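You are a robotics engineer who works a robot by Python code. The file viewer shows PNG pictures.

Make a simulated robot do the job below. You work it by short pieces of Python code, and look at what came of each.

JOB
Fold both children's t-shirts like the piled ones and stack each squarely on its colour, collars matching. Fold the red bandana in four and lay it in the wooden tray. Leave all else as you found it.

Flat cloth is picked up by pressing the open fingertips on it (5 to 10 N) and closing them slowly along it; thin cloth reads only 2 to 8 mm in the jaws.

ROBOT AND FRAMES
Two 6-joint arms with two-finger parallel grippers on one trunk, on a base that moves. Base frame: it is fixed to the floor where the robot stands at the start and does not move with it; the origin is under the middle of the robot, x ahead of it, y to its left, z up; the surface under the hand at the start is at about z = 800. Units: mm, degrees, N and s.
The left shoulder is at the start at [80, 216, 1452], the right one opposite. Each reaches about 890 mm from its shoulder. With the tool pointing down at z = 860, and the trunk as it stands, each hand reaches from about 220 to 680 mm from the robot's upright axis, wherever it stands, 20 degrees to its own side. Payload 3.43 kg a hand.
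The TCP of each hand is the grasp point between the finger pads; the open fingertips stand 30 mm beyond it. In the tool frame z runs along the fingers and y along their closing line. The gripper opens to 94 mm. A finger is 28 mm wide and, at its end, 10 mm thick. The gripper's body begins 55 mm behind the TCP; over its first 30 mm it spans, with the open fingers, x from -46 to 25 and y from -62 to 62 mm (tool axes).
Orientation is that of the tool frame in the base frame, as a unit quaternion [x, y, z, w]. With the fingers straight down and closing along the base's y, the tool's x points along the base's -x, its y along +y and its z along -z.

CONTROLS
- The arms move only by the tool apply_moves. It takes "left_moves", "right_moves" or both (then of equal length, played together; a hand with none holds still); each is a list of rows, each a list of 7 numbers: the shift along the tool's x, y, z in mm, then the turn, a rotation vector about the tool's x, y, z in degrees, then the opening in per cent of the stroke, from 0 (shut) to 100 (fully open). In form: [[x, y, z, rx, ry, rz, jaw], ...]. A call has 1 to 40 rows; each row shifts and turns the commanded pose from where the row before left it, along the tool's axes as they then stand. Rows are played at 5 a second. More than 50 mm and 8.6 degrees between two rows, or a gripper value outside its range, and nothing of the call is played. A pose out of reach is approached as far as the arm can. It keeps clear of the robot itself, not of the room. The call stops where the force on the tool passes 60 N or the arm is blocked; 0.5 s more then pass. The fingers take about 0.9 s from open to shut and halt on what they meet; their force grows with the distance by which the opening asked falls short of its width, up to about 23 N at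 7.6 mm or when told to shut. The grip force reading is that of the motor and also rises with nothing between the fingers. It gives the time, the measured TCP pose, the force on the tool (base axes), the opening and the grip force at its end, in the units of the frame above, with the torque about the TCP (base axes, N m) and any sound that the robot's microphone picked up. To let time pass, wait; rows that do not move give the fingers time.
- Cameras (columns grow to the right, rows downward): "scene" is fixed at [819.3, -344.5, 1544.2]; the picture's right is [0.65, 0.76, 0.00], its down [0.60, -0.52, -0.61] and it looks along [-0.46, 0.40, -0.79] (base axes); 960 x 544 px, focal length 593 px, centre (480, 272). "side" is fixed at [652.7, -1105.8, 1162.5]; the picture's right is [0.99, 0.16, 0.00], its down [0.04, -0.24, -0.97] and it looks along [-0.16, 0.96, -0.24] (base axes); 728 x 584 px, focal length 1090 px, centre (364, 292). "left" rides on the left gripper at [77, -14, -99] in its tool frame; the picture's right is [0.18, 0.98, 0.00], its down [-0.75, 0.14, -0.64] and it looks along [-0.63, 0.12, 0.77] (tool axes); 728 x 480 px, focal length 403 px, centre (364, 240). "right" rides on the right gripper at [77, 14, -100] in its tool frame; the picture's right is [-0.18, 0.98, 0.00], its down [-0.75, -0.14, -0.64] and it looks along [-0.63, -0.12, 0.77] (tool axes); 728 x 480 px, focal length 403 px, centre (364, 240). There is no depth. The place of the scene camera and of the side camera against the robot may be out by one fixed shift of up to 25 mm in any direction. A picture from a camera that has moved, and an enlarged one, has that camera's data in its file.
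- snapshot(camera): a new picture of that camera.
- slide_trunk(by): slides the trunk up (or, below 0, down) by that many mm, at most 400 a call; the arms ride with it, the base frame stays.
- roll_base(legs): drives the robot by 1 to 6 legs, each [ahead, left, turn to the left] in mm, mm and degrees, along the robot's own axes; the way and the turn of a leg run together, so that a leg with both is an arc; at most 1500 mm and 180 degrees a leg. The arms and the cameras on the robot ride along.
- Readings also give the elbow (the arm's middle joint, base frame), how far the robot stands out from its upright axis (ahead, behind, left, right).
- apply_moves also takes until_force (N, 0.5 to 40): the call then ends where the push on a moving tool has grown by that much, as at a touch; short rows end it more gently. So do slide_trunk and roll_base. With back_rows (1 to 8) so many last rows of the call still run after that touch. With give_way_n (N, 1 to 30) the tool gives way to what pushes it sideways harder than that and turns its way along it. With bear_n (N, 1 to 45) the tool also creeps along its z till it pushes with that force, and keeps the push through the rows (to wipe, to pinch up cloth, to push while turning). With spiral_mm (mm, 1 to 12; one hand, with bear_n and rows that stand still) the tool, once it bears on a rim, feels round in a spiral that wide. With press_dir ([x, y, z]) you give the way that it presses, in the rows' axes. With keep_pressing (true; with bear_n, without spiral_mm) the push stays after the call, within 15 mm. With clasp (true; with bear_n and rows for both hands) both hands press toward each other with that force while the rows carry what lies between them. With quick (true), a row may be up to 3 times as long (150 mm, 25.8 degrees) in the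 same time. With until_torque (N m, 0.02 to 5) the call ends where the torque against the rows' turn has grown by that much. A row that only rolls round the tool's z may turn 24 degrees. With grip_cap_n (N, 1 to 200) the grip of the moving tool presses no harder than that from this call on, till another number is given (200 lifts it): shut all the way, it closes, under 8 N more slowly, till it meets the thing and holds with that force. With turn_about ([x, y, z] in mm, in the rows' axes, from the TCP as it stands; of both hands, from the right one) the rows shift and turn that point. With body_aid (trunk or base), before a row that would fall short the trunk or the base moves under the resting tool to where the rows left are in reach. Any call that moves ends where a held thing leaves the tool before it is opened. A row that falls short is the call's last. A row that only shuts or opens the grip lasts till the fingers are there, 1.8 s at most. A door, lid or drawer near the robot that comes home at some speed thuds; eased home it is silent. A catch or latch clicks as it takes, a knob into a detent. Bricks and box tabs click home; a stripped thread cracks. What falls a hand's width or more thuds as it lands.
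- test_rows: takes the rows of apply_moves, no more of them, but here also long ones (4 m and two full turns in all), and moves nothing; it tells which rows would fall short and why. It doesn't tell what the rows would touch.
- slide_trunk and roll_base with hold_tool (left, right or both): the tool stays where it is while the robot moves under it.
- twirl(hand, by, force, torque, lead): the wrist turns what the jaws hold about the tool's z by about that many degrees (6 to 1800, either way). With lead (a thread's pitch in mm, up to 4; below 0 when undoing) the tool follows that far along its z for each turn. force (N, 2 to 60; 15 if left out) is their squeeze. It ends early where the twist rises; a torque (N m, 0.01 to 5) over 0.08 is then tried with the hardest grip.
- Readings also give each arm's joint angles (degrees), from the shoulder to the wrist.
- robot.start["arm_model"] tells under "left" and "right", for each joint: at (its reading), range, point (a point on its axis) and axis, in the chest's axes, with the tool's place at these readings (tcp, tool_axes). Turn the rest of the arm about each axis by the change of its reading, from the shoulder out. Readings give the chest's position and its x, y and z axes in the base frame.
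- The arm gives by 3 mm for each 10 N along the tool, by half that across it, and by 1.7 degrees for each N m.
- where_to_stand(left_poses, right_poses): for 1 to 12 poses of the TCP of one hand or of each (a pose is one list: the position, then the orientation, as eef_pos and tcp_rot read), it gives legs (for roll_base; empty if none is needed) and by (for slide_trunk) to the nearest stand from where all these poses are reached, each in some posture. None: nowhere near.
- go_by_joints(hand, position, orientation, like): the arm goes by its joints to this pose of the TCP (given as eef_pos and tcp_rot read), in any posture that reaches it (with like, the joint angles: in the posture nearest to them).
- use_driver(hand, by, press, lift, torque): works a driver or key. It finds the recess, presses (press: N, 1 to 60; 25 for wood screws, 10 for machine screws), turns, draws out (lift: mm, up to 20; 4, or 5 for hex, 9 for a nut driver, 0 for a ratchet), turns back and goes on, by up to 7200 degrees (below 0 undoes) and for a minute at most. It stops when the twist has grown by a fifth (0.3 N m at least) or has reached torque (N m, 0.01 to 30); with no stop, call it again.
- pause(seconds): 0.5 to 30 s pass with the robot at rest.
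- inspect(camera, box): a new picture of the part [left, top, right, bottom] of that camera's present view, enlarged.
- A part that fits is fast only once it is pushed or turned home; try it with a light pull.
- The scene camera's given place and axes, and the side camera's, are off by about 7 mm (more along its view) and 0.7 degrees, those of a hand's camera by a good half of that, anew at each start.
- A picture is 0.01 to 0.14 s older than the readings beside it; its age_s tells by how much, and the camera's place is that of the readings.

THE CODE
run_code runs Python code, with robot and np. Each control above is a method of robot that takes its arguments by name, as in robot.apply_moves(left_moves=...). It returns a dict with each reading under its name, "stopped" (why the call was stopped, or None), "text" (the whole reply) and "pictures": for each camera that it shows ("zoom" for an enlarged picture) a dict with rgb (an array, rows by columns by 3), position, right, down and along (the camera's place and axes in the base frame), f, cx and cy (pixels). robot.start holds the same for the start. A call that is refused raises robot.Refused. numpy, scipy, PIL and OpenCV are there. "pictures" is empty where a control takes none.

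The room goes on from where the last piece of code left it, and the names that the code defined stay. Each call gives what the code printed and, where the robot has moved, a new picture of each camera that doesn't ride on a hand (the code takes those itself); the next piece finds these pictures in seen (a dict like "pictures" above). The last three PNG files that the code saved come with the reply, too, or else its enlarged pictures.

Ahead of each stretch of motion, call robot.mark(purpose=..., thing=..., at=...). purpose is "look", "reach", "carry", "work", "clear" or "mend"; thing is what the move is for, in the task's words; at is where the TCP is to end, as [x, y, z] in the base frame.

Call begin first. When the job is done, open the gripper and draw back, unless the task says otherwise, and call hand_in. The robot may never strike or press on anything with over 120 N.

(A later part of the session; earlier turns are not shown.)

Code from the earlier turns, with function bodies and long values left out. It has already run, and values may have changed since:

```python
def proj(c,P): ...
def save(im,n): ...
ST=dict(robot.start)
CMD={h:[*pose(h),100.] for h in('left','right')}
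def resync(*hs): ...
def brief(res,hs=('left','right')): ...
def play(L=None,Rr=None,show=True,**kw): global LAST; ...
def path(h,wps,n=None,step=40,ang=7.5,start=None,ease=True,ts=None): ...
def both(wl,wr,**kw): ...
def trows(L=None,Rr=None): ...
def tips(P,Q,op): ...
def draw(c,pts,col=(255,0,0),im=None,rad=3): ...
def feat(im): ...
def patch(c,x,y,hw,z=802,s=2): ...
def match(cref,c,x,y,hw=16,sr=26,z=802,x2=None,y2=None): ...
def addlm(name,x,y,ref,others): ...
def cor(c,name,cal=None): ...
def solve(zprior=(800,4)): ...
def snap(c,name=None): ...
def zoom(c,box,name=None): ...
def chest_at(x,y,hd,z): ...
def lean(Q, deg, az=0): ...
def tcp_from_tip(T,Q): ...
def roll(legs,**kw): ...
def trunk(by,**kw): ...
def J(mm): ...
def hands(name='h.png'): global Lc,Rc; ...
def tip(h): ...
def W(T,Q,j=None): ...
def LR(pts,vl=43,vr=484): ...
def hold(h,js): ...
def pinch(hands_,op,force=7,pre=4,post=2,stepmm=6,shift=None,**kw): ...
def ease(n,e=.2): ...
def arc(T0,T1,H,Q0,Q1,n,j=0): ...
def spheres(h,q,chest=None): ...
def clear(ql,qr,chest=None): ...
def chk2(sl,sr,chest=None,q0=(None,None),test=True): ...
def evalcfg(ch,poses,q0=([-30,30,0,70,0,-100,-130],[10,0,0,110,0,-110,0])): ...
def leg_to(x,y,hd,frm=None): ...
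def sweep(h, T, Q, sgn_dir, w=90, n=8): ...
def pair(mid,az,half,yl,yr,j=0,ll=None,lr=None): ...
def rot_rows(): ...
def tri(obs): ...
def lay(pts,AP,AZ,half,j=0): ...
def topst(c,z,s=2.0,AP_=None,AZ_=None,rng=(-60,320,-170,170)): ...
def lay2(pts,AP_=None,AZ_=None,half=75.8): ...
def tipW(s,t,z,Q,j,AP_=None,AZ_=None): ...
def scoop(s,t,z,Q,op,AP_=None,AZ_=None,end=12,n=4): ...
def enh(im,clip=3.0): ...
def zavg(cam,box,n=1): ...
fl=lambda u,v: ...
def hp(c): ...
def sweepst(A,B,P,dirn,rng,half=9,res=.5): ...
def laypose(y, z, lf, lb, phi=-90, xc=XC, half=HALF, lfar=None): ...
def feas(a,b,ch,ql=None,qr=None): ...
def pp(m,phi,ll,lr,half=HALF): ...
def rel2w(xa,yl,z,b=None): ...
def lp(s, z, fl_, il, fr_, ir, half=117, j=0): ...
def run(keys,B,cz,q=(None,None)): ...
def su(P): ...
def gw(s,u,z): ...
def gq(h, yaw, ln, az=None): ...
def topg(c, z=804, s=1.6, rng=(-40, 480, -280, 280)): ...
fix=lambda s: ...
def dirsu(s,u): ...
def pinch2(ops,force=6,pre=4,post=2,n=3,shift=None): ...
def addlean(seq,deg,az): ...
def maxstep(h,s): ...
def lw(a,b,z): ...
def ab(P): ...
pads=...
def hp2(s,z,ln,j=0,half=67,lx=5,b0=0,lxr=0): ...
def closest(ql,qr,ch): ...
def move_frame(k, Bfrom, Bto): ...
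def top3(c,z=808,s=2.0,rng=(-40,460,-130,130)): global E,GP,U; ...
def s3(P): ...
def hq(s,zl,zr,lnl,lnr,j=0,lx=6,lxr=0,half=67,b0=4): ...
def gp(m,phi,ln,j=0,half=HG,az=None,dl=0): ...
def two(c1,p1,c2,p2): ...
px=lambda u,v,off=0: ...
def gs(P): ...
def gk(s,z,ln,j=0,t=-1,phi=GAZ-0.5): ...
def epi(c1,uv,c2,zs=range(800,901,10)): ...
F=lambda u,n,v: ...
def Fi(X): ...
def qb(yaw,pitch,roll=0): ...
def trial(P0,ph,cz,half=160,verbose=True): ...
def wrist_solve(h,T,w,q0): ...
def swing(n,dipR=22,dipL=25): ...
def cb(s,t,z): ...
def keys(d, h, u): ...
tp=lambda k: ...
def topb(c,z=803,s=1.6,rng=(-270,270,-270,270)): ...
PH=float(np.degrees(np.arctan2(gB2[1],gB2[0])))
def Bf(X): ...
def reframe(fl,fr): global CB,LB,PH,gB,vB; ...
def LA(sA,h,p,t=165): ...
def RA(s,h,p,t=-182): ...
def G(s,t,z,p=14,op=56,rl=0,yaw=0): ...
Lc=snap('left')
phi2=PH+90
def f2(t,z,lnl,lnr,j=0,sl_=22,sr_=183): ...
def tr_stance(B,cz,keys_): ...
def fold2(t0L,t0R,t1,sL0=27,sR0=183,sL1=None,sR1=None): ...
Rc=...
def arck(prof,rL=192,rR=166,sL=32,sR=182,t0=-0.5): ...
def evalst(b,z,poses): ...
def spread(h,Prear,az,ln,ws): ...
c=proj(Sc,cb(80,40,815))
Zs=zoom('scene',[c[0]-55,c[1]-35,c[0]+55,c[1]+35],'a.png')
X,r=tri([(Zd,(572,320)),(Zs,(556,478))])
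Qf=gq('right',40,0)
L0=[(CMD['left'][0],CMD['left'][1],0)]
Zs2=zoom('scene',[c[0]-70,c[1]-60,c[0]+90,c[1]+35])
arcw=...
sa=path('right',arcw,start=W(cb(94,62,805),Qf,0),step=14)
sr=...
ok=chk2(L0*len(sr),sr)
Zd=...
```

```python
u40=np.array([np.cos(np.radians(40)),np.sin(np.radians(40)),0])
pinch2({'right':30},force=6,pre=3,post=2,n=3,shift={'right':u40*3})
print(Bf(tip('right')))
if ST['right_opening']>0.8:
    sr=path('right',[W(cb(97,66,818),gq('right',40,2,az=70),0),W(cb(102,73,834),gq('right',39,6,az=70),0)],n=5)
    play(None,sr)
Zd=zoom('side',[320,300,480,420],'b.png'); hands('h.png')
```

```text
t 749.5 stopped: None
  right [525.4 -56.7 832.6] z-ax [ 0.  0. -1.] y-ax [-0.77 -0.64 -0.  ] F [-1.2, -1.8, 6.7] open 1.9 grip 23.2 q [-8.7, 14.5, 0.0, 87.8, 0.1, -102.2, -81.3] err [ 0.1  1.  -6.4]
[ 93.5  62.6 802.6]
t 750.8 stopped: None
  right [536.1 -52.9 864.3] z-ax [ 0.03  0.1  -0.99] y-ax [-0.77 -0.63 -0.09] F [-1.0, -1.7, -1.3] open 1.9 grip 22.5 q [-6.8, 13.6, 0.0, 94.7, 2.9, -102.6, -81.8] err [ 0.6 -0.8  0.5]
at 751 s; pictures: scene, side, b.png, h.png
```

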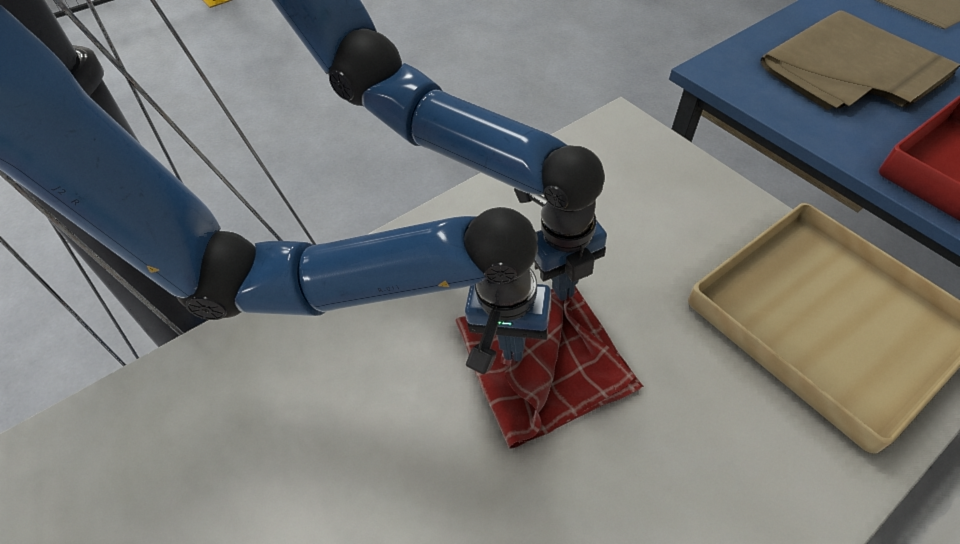

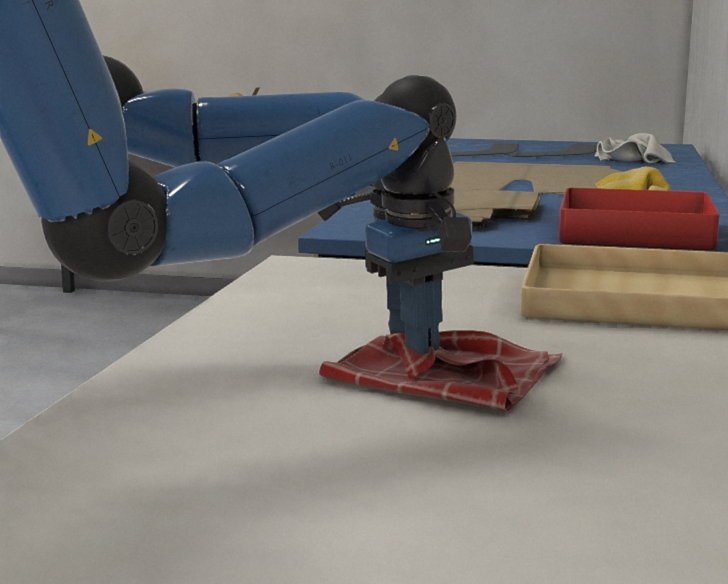

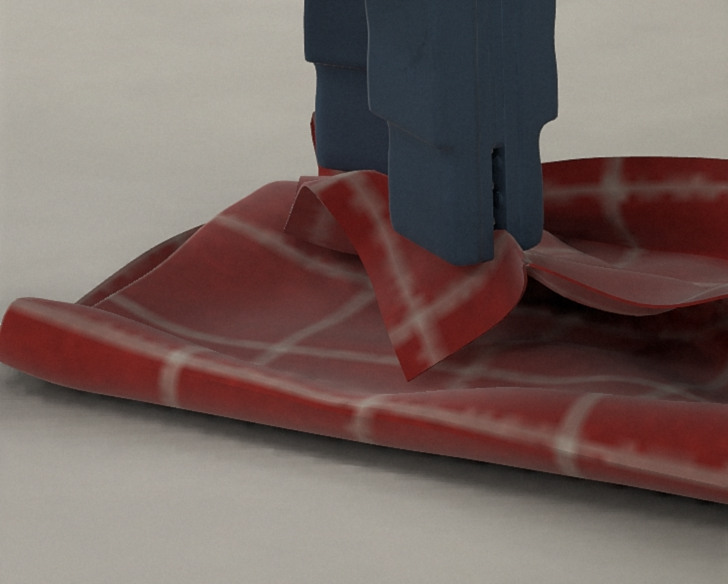

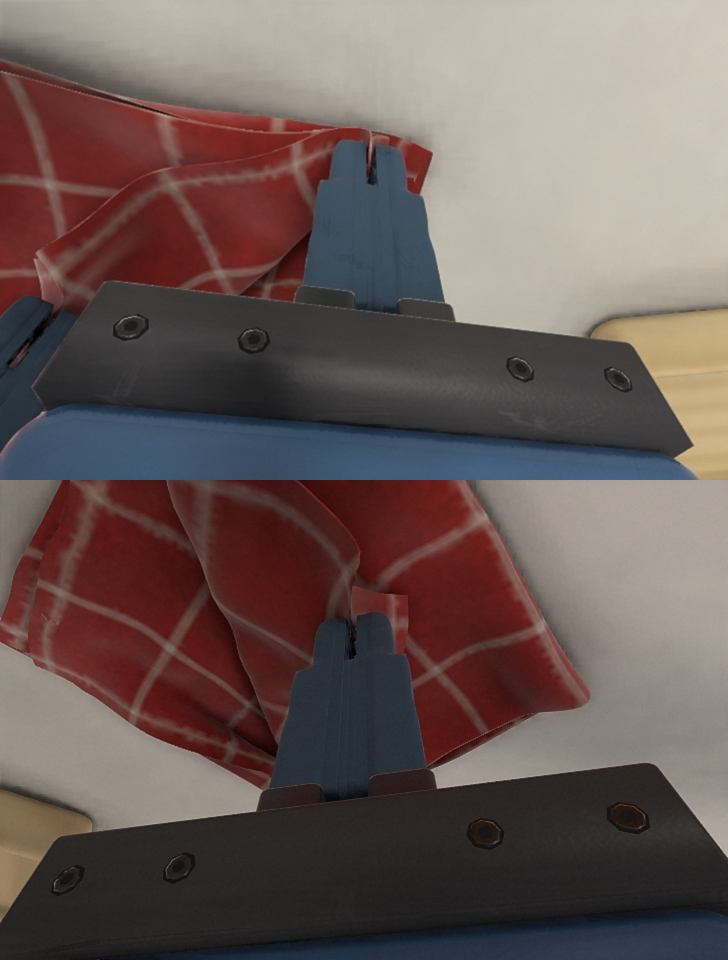

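```python
resync()
arcw=[W(cb(119,98,863),gq('right',37,13,az=73),0),W(cb(143,136,862),gq('right',35,18,az=73),0),W(cb(161,163,842),gq('right',33,18,az=73),0),W(cb(168,174,827),gq('right',32,16,az=73),0)]
sa=path('right',arcw,step=14)
if chk2(L0*len(sa),sa):
    robot.mark(purpose='work',thing='red bandana',at=list(sa[-1][0]))
    play(None,sa)
Zd=zoom('side',[400,290,580,420],'b.png'); hands('h.png')
Sc=snap('scene');c=proj(Sc,cb(110,120,805)); Zs=zoom('scene',[c[0]-140,c[1]-90,c[0]+140,c[1]+110])
save(topb(Zs,808,3.0,(-30,260,-20,270)),'a.png')
```

```text
left n 11 worst 0.0 min [-27.  35.   0.  58.  -3. -90. -30.] max [-27.  35.   0.  58.  -3. -90. -30.] maxstep 0.0
right n 11 worst 0.0 min [  -7.   14.    0.   71.    3. -103.  -82.] max [ -3.  28.   0.  97.   9. -84. -78.] maxstep 5.1
clearance min 35 at 0 end 43
every row is in reach
t 753.4 stopped: None
  right [625.9  21.3 855.3] z-ax [ 0.09  0.27 -0.96] y-ax [-0.84 -0.5  -0.21] F [-1.5, -1.0, -0.8] open 1.9 grip 23.2 q [-3.6, 27.4, 0.0, 71.0, 7.8, -84.1, -78.2] err [-0.4  0.4 -0.5]
at 753 s; pictures: scene, side, b.png, h.png, a.png
```

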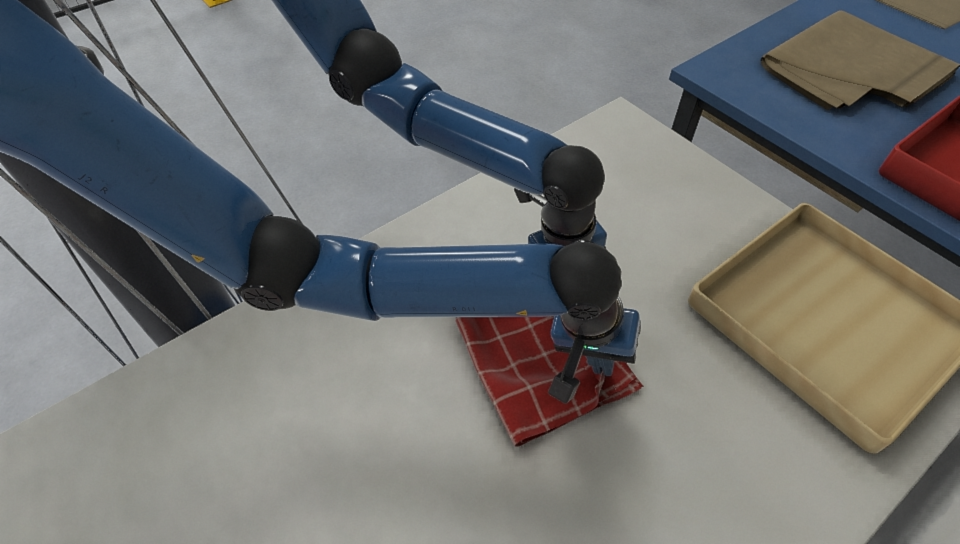

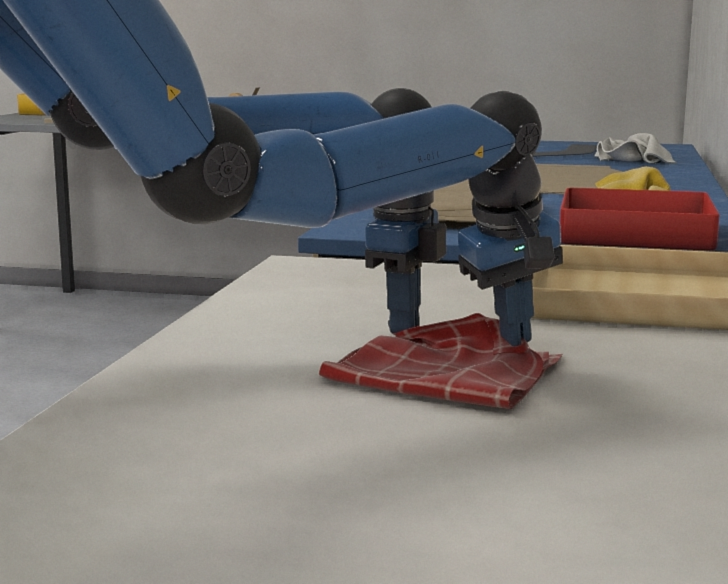

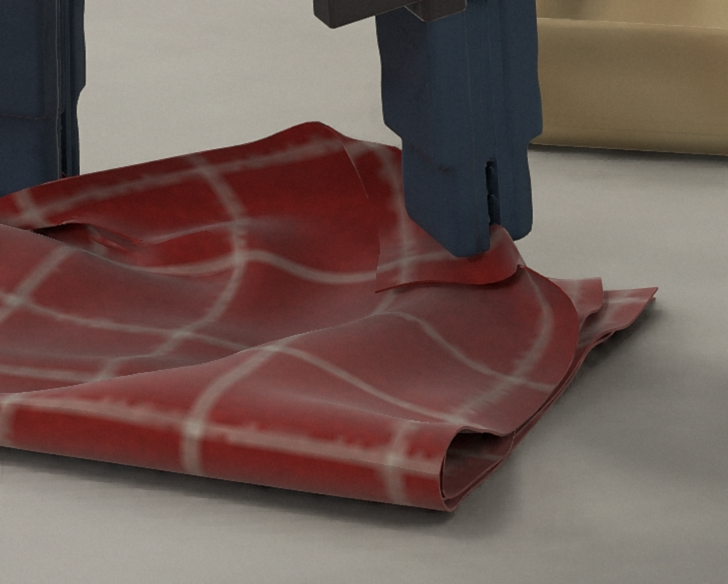

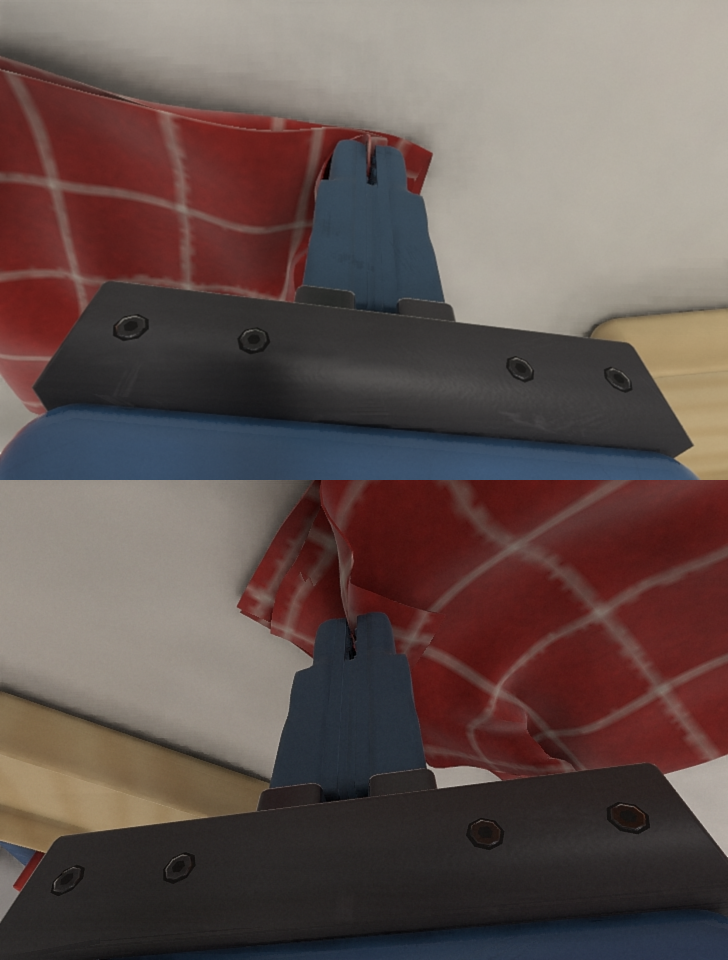

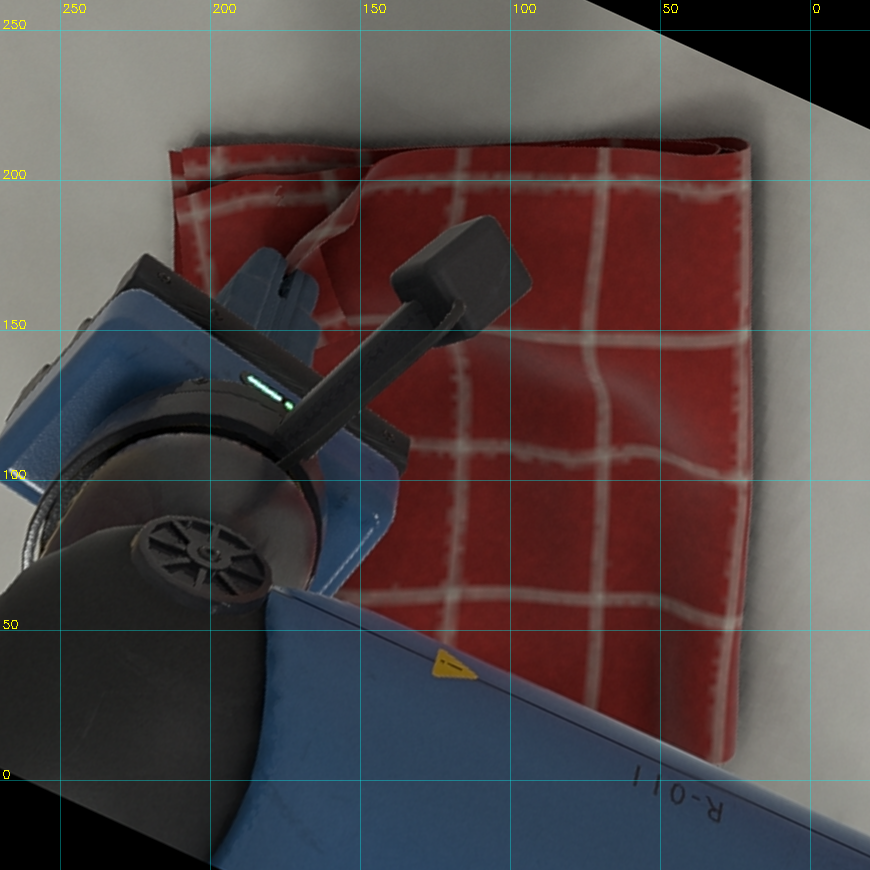

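```python
resync()
Qe=gq('right',32,14,az=73)
sr=path('right',[W(cb(170,176,818),Qe,0)],n=3)
sr+=[W(cb(170,176,818),Qe,J(16)),W(cb(172,178,817),Qe,J(20))]
sr+=path('right',[W(cb(186,192,814),Qe,J(22)),W(cb(207,212,814),gq('right',32,17,az=60),J(22)),W(cb(216,220,835),gq('right',34,18,az=60),J(22)),W(cb(215,195,885),gq('right',50,12,az=60),J(22))],start=sr[-1],n=13,ts=[.22,.5,.7,1])
if chk2(L0*len(sr),sr):
    robot.mark(purpose='clear',thing='red bandana',at=list(sr[-1][0]))
    play(None,sr)
Zd=zoom('side',[380,290,580,420],'b.png'); hands('h.png')
Sc=snap('scene');c=proj(Sc,cb(110,120,805)); Zs=zoom('scene',[c[0]-140,c[1]-90,c[0]+140,c[1]+110])
save(topb(Rc,808,3.0,(-30,260,-20,270)),'a.png')
```

```text
left n 18 worst 0.0 min [-27.  35.   0.  58.  -3. -90. -30.] max [-27.  35.   0.  58.  -3. -90. -30.] maxstep 0.0
right n 18 worst 0.0 min [ -4.  28.   0.  52.   4. -90. -97.] max [ -2.  39.   0.  69.   7. -73. -78.] maxstep 4.8
clearance min 42 at 0 end 76
every row is in reach
t 757.8 stopped: None
  right [677.   29.7 914.9] z-ax [ 0.1   0.17 -0.98] y-ax [-0.64 -0.74 -0.2 ] F [-0.1, -0.2, -0.8] open 23.0 grip 0.0 q [-2.3, 38.4, 0.0, 63.5, 3.4, -90.7, -97.2] err [ 0.4 -0.4  0.6]
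at 758 s; pictures: scene, side, b.png, h.png, a.png
```

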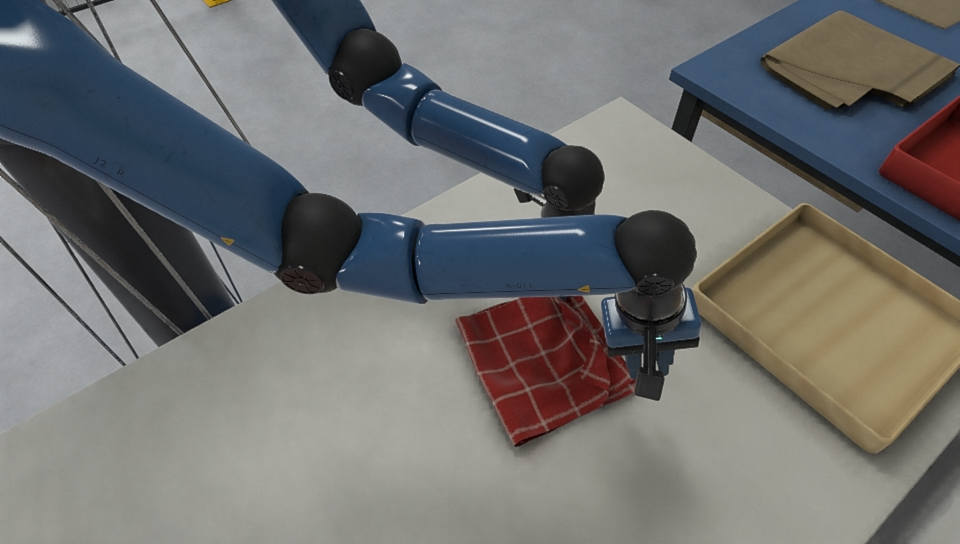

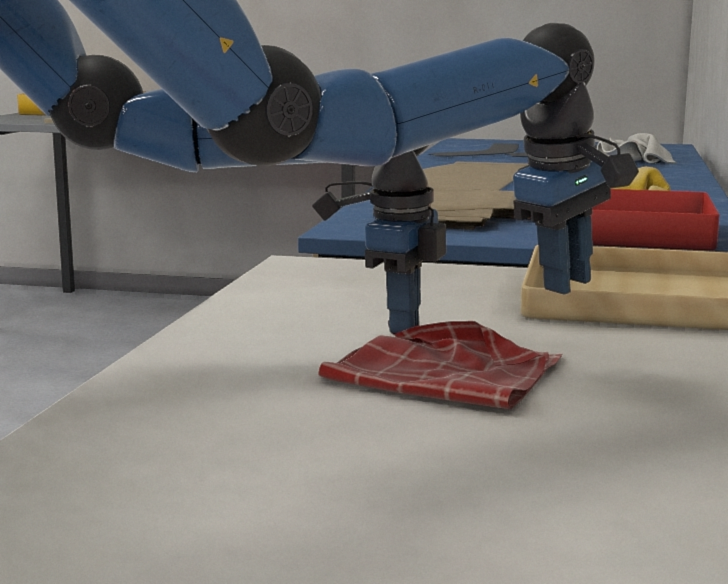

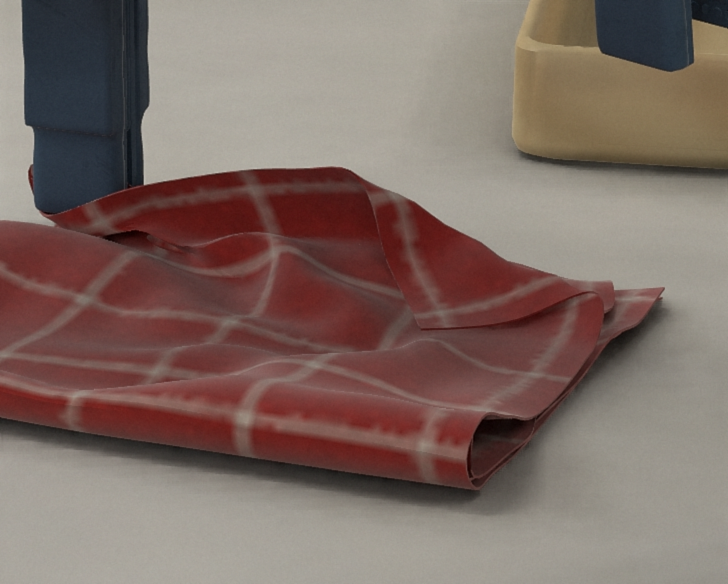

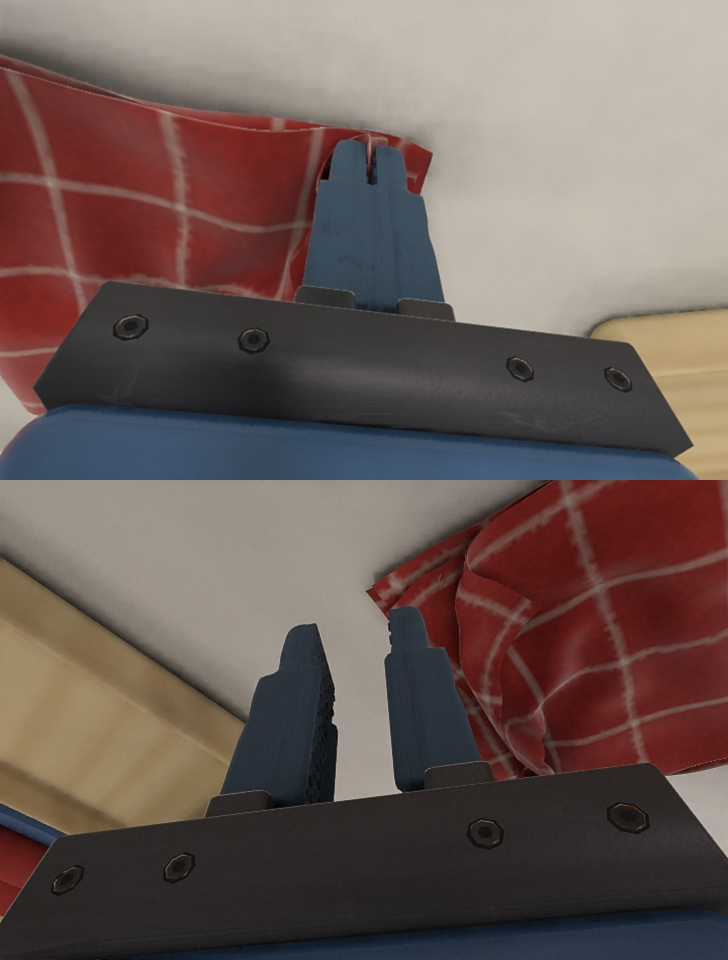

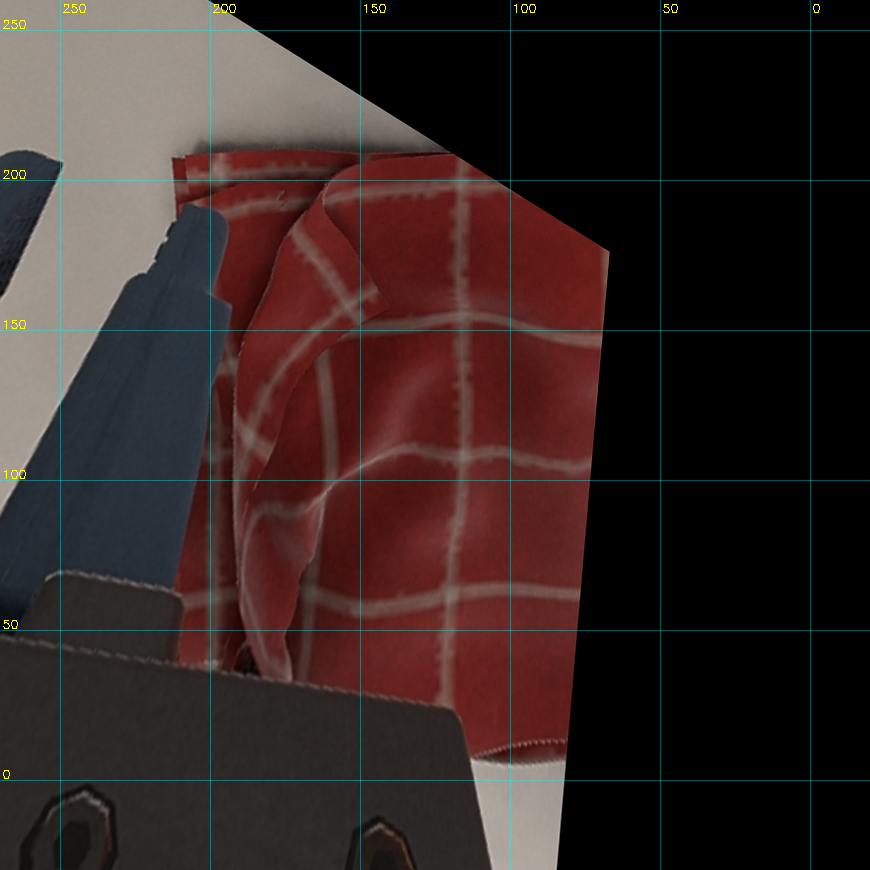

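```python
resync()
Pr=cb(149,119,800.8)
sw=spread('right',Pr,44,2.2,[0,0,6,14,23,32,42,52,62,72,80,88,88])
e=sw[0]
sr=path('right',[(e[0]+[6,6,30],e[1],0),(e[0],e[1],0)],n=10,ts=[.62,1])
sr=[(p,q,0) for p,q,j in sr]
# left: tilt back, draw the tab forward, let go
sl=path('left',[W(cb(31,199,813),gq('left',phi2,-18),0)],n=5)
sl+=[W(cb(31,199,813),gq('left',phi2,-18),J(16))]*2
sl+=path('left',[W(cb(31,214,811.5),gq('left',phi2,-12),J(16)),W(cb(31,229,812),gq('left',phi2,-4),J(16))],start=sl[-1],n=6)
ok=chk2(L0*len(sr)+sl,sr+sw)
if ok:
    robot.mark(purpose='work',thing='red bandana',at=list(sw[-1][0]))
    play(None,sr)
    Zd=zoom('side',[400,300,580,420],'b.png'); hands('h.png')
```

```text
left n 23 worst 1.6 min [-27.  35.   0.  12.  -3. -91. -41.] max [-19.  57.   0.  58.  14. -80. -30.] maxstep 14.8
right n 23 worst 0.0 min [ -6.  27.   0.  54.  -0. -98. -96.] max [ -3.  37.   0.  73.   3. -88. -88.] maxstep 3.6
clearance min 26 at 7 end 61
every row is in reach
at 758 s; pictures: scene, side
```

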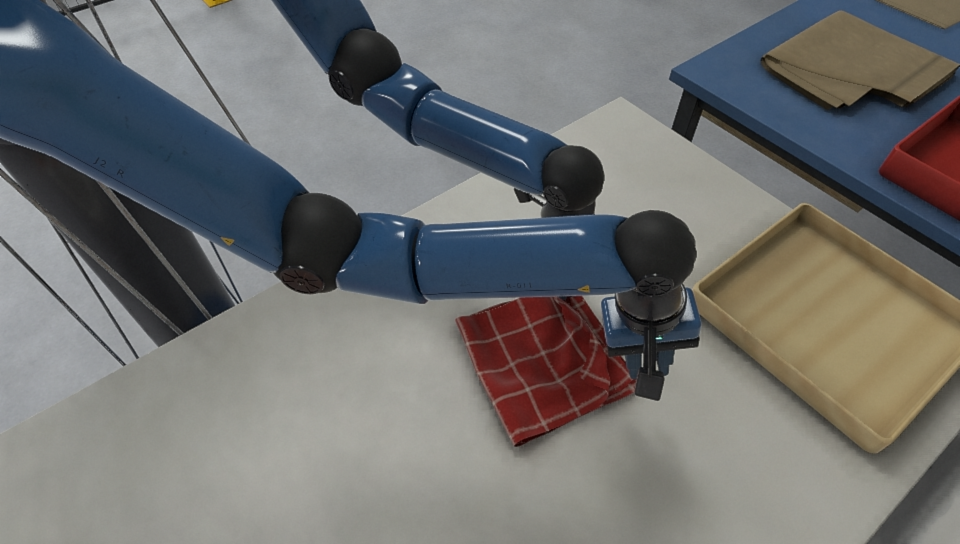

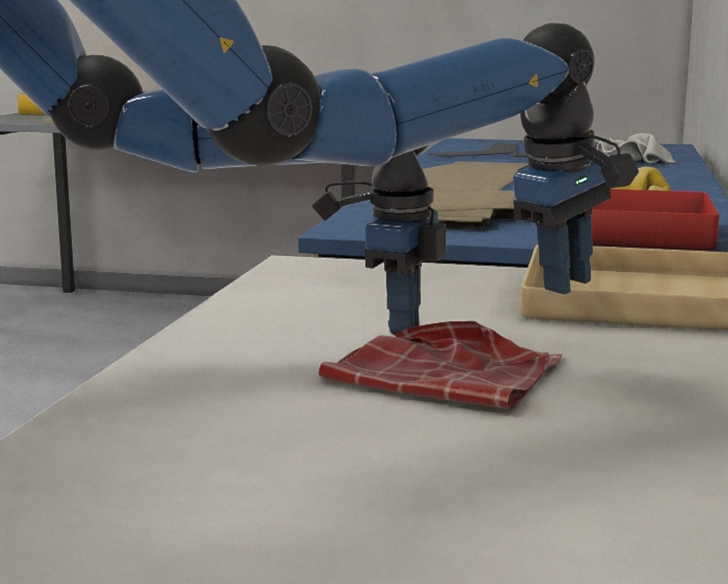

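```python
def ql_(l,s=7): return lean(gq('left',phi2,l),s,PH)
sl=path('left',[W(cb(31,199,814),ql_(-16),0)],n=5)
sl+=[W(cb(31,199,814),ql_(-16),J(16))]*2
sl+=path('left',[W(cb(31,214,812.5),ql_(-11),J(16)),W(cb(31,229,812),ql_(-3),J(16))],start=sl[-1],n=6)
ok=chk2(L0*len(sr)+sl,sr+sw)
if ok:
    robot.mark(purpose='work',thing='red bandana',at=list(sw[-1][0]))
    play(None,sr)
    Zd=zoom('side',[400,300,580,420],'b.png'); hands('h.png')
```

```text
left n 23 worst 0.0 min [-27.  35.   0.  42.  -3. -90. -41.] max [-18.  43.   0.  58.  17. -86. -30.] maxstep 5.4
right n 23 worst 0.0 min [ -6.  27.   0.  54.  -0. -98. -96.] max [ -3.  37.   0.  73.   3. -88. -88.] maxstep 3.6
clearance min 26 at 7 end 72
every row is in reach
t 759.9 stopped: None
  right [598.1 -16.4 832.3] z-ax [ 0.02  0.03 -1.  ] y-ax [-0.72 -0.7  -0.04] F [-0.9, -0.8, 3.7] open 0.0 grip 17.6 q [-5.6, 26.7, 0.0, 69.4, 0.3, -93.8, -88.8] err [ 0.6 -0.6  1.3]
at 760 s; pictures: scene, side, b.png, h.png
```

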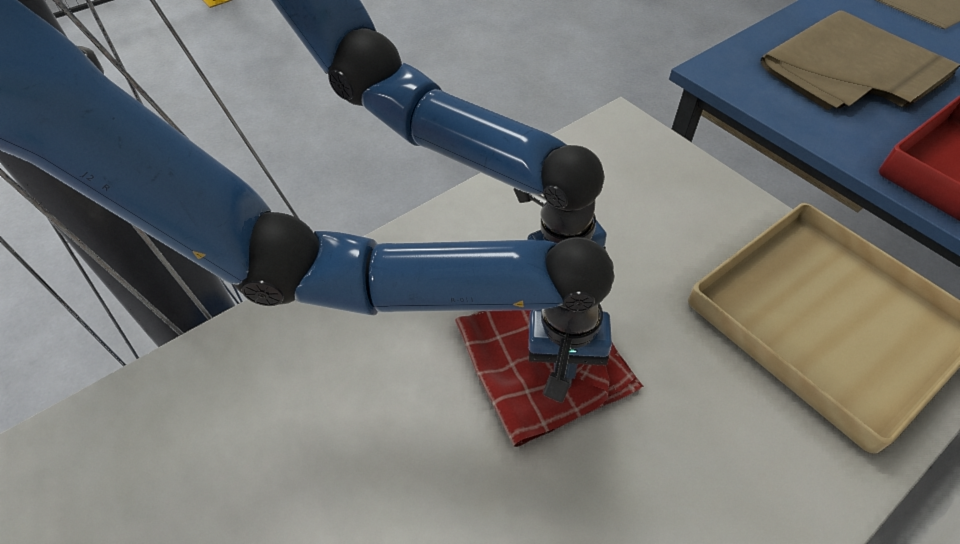

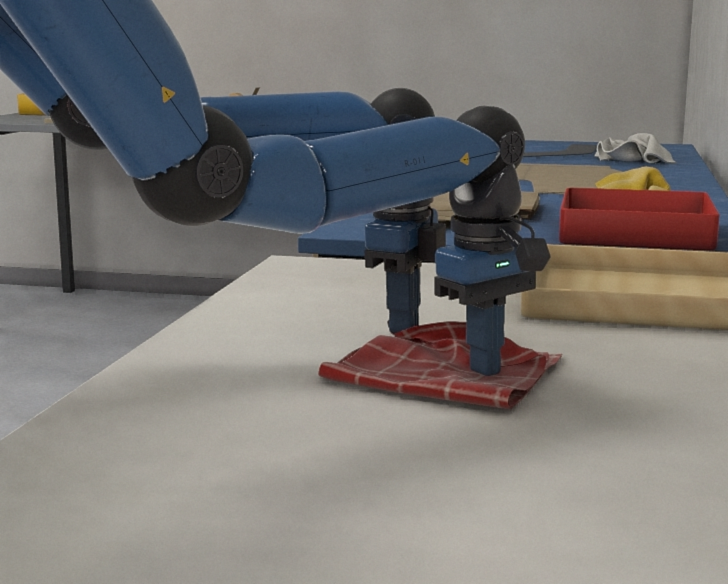

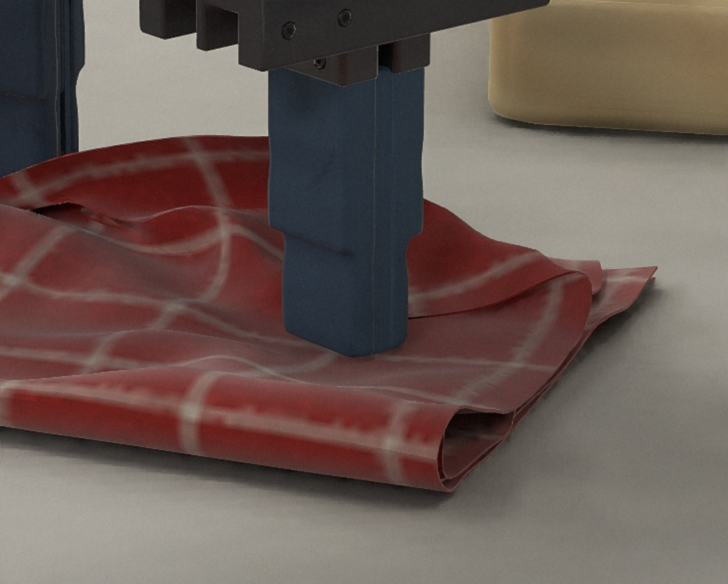

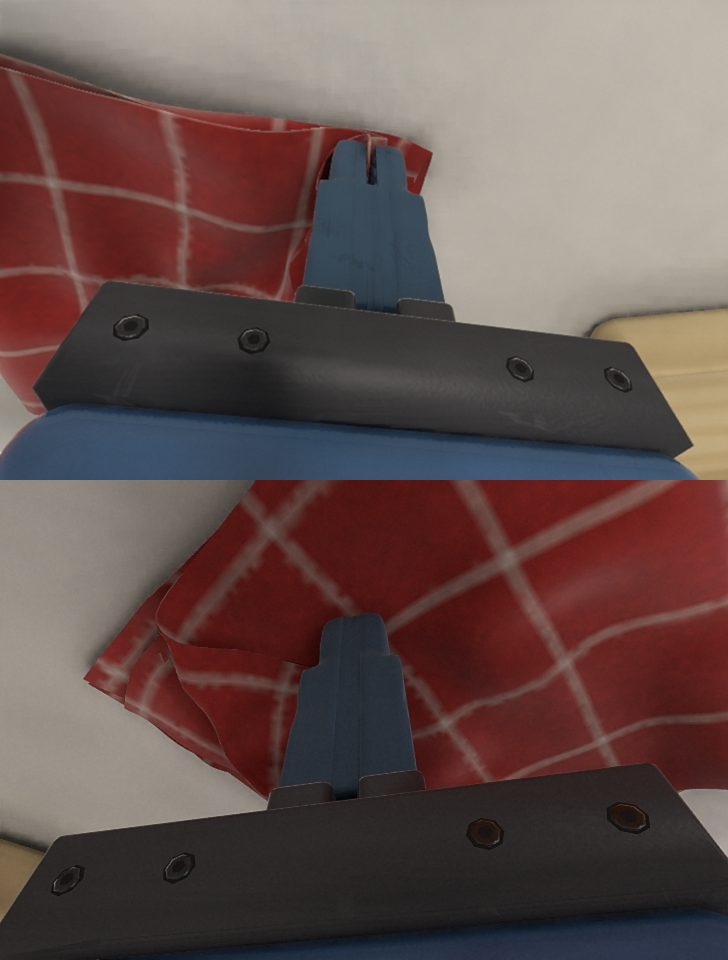

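```python
robot.mark(purpose='work',thing='red bandana',at=list(sw[-1][0]))
play(sl,sw)
Zd=zoom('side',[380,290,580,420],'b.png'); hands('h.png')
```

```text
t 763.0 stopped: None
  left [509.7 123.4 842.7] z-ax [ 0.1  -0.09 -0.99] y-ax [ 0.29  0.96 -0.06] F [0.2, -1.1, -1.0] open 16.0 grip 0.1 q [-19.2, 38.2, 0.0, 51.3, 6.9, -85.8, -37.6] err [-0.4  0.2  1. ]
  right [629.2  14.  833.9] z-ax [ 0.02  0.03 -1.  ] y-ax [-0.72 -0.7  -0.04] F [-0.9, -1.4, 2.5] open 88.0 grip 0.6 q [-5.5, 36.0, 0.0, 53.9, 0.2, -88.0, -88.8] err [ 0.1 -0.8  1.2]
at 763 s; pictures: scene, side, b.png, h.png
```

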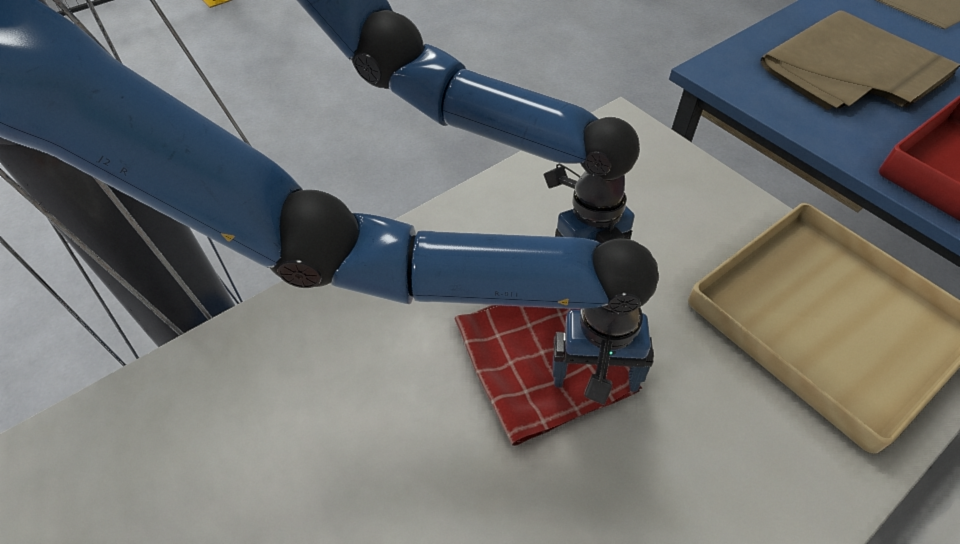

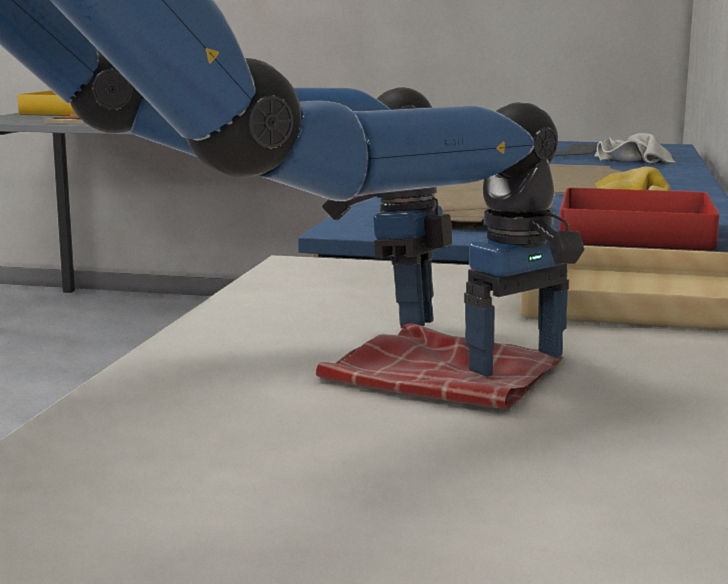

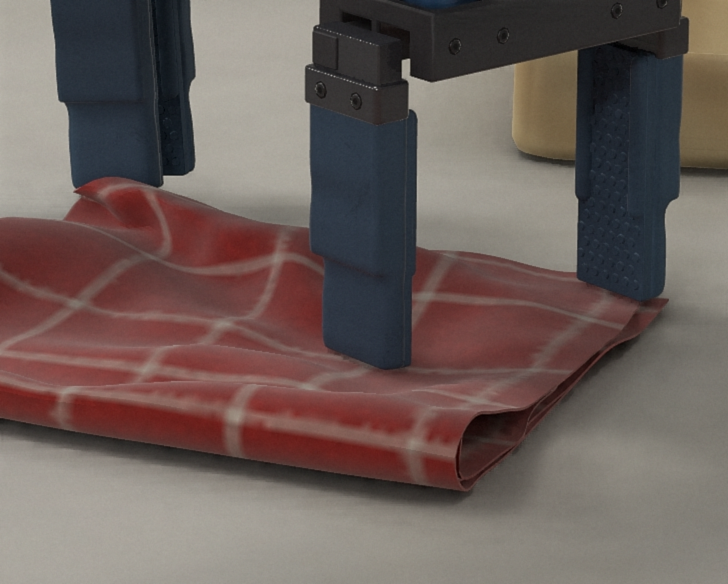

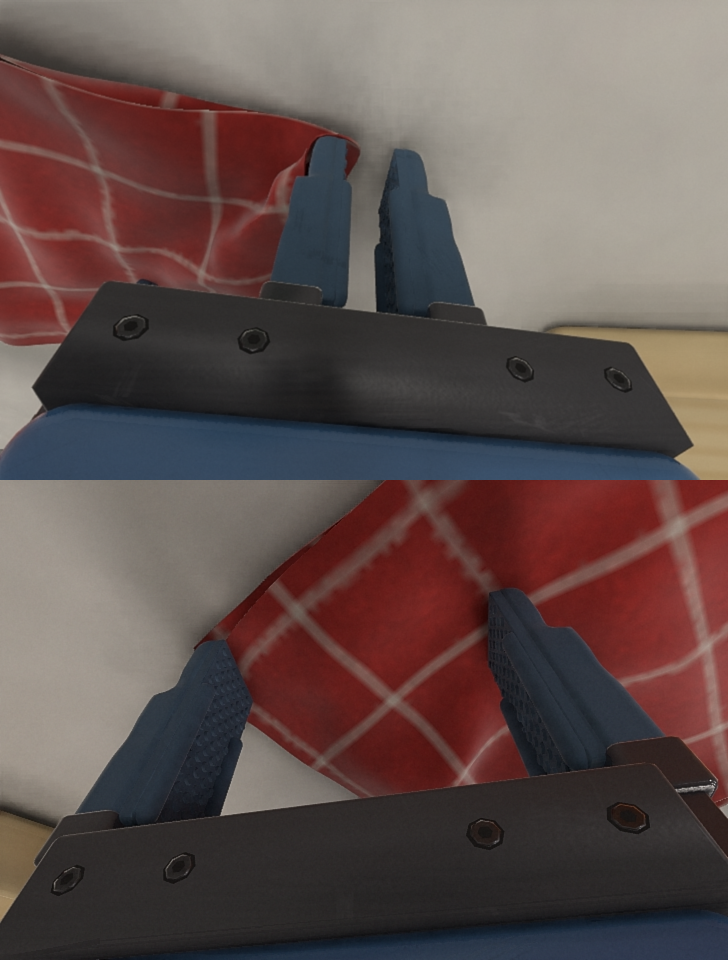

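```python
Zl=zoom('left',[170,80,410,280],'a.png')
Zd=zoom('side',[385,310,465,365],'b.png')
```

```text
at 763 s; pictures: a.png, b.png
```

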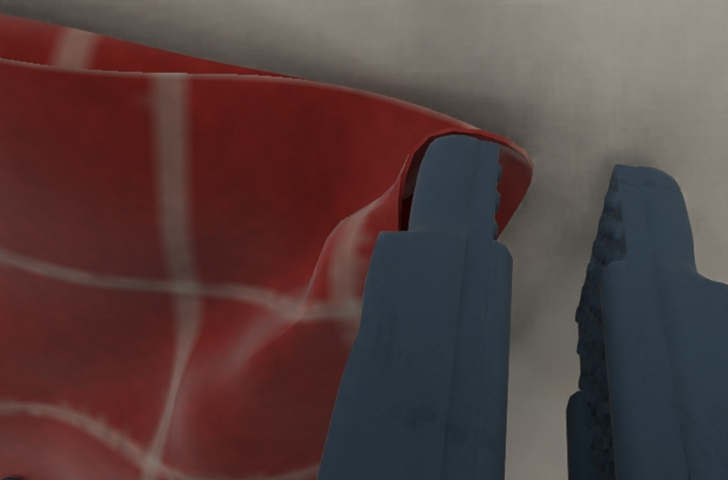

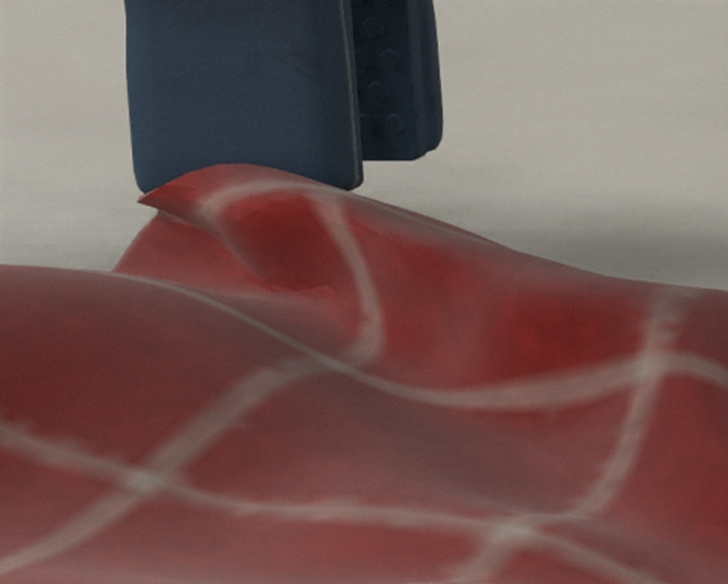

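```python
resync()
sl,sr=both([(CMD['left'][0]+[0,0,32],CMD['left'][1],J(20)),W(cb(38,150,895),gq('left',phi2,0),J(40))],
           [(CMD['right'][0]+[0,0,32],CMD['right'][1],J(80)),W(cb(190,130,895),gq('right',phi2,0),J(50))],step=25,ts=[.4,1])
if chk2(sl,sr):
    robot.mark(purpose='clear',thing='red bandana',at=list(sl[-1][0]))
    play(sl,sr)
hands('h.png')
Zd=zoom('side',[300,290,580,430],'b.png')
save(np.hstack([topb(Lc,806,2.2,(-30,260,-20,270)),topb(Rc,806,2.2,(-30,260,-20,270))]),'a.png')
```

```text
left n 9 worst 0.0 min [ -29.   35.    0.   52.    0. -107.  -37.] max [-19.  38.   0.  72.   7. -86. -27.] maxstep 3.8
right n 9 worst 0.0 min [  -6.   35.    0.   55.    0. -107. -121.] max [ -3.  36.   0.  73.   0. -88. -89.] maxstep 7.3
clearance min 45 at 8 end 45
every row is in reach
t 765.6 stopped: None
  left [497.2  42.1 924. ] z-ax [ 0.  0. -1.] y-ax [0.28 0.96 0.  ] F [0.7, -0.2, -0.9] open 39.0 grip 0.0 q [-29.3, 34.5, 0.0, 72.8, -0.2, -107.0, -27.2] err [-0.  -0.9 -1. ]
  right [637.1 -19.4 923.4] z-ax [ 0.01 -0.   -1.  ] y-ax [-0.28 -0.96 -0.  ] F [-0.3, -0.3, -0.9] open 49.0 grip 0.1 q [-2.7, 34.3, 0.0, 73.1, -0.3, -107.2, -121.2] err [-0.1  0.2 -1.6]
at 766 s; pictures: scene, side, h.png, b.png, a.png
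```

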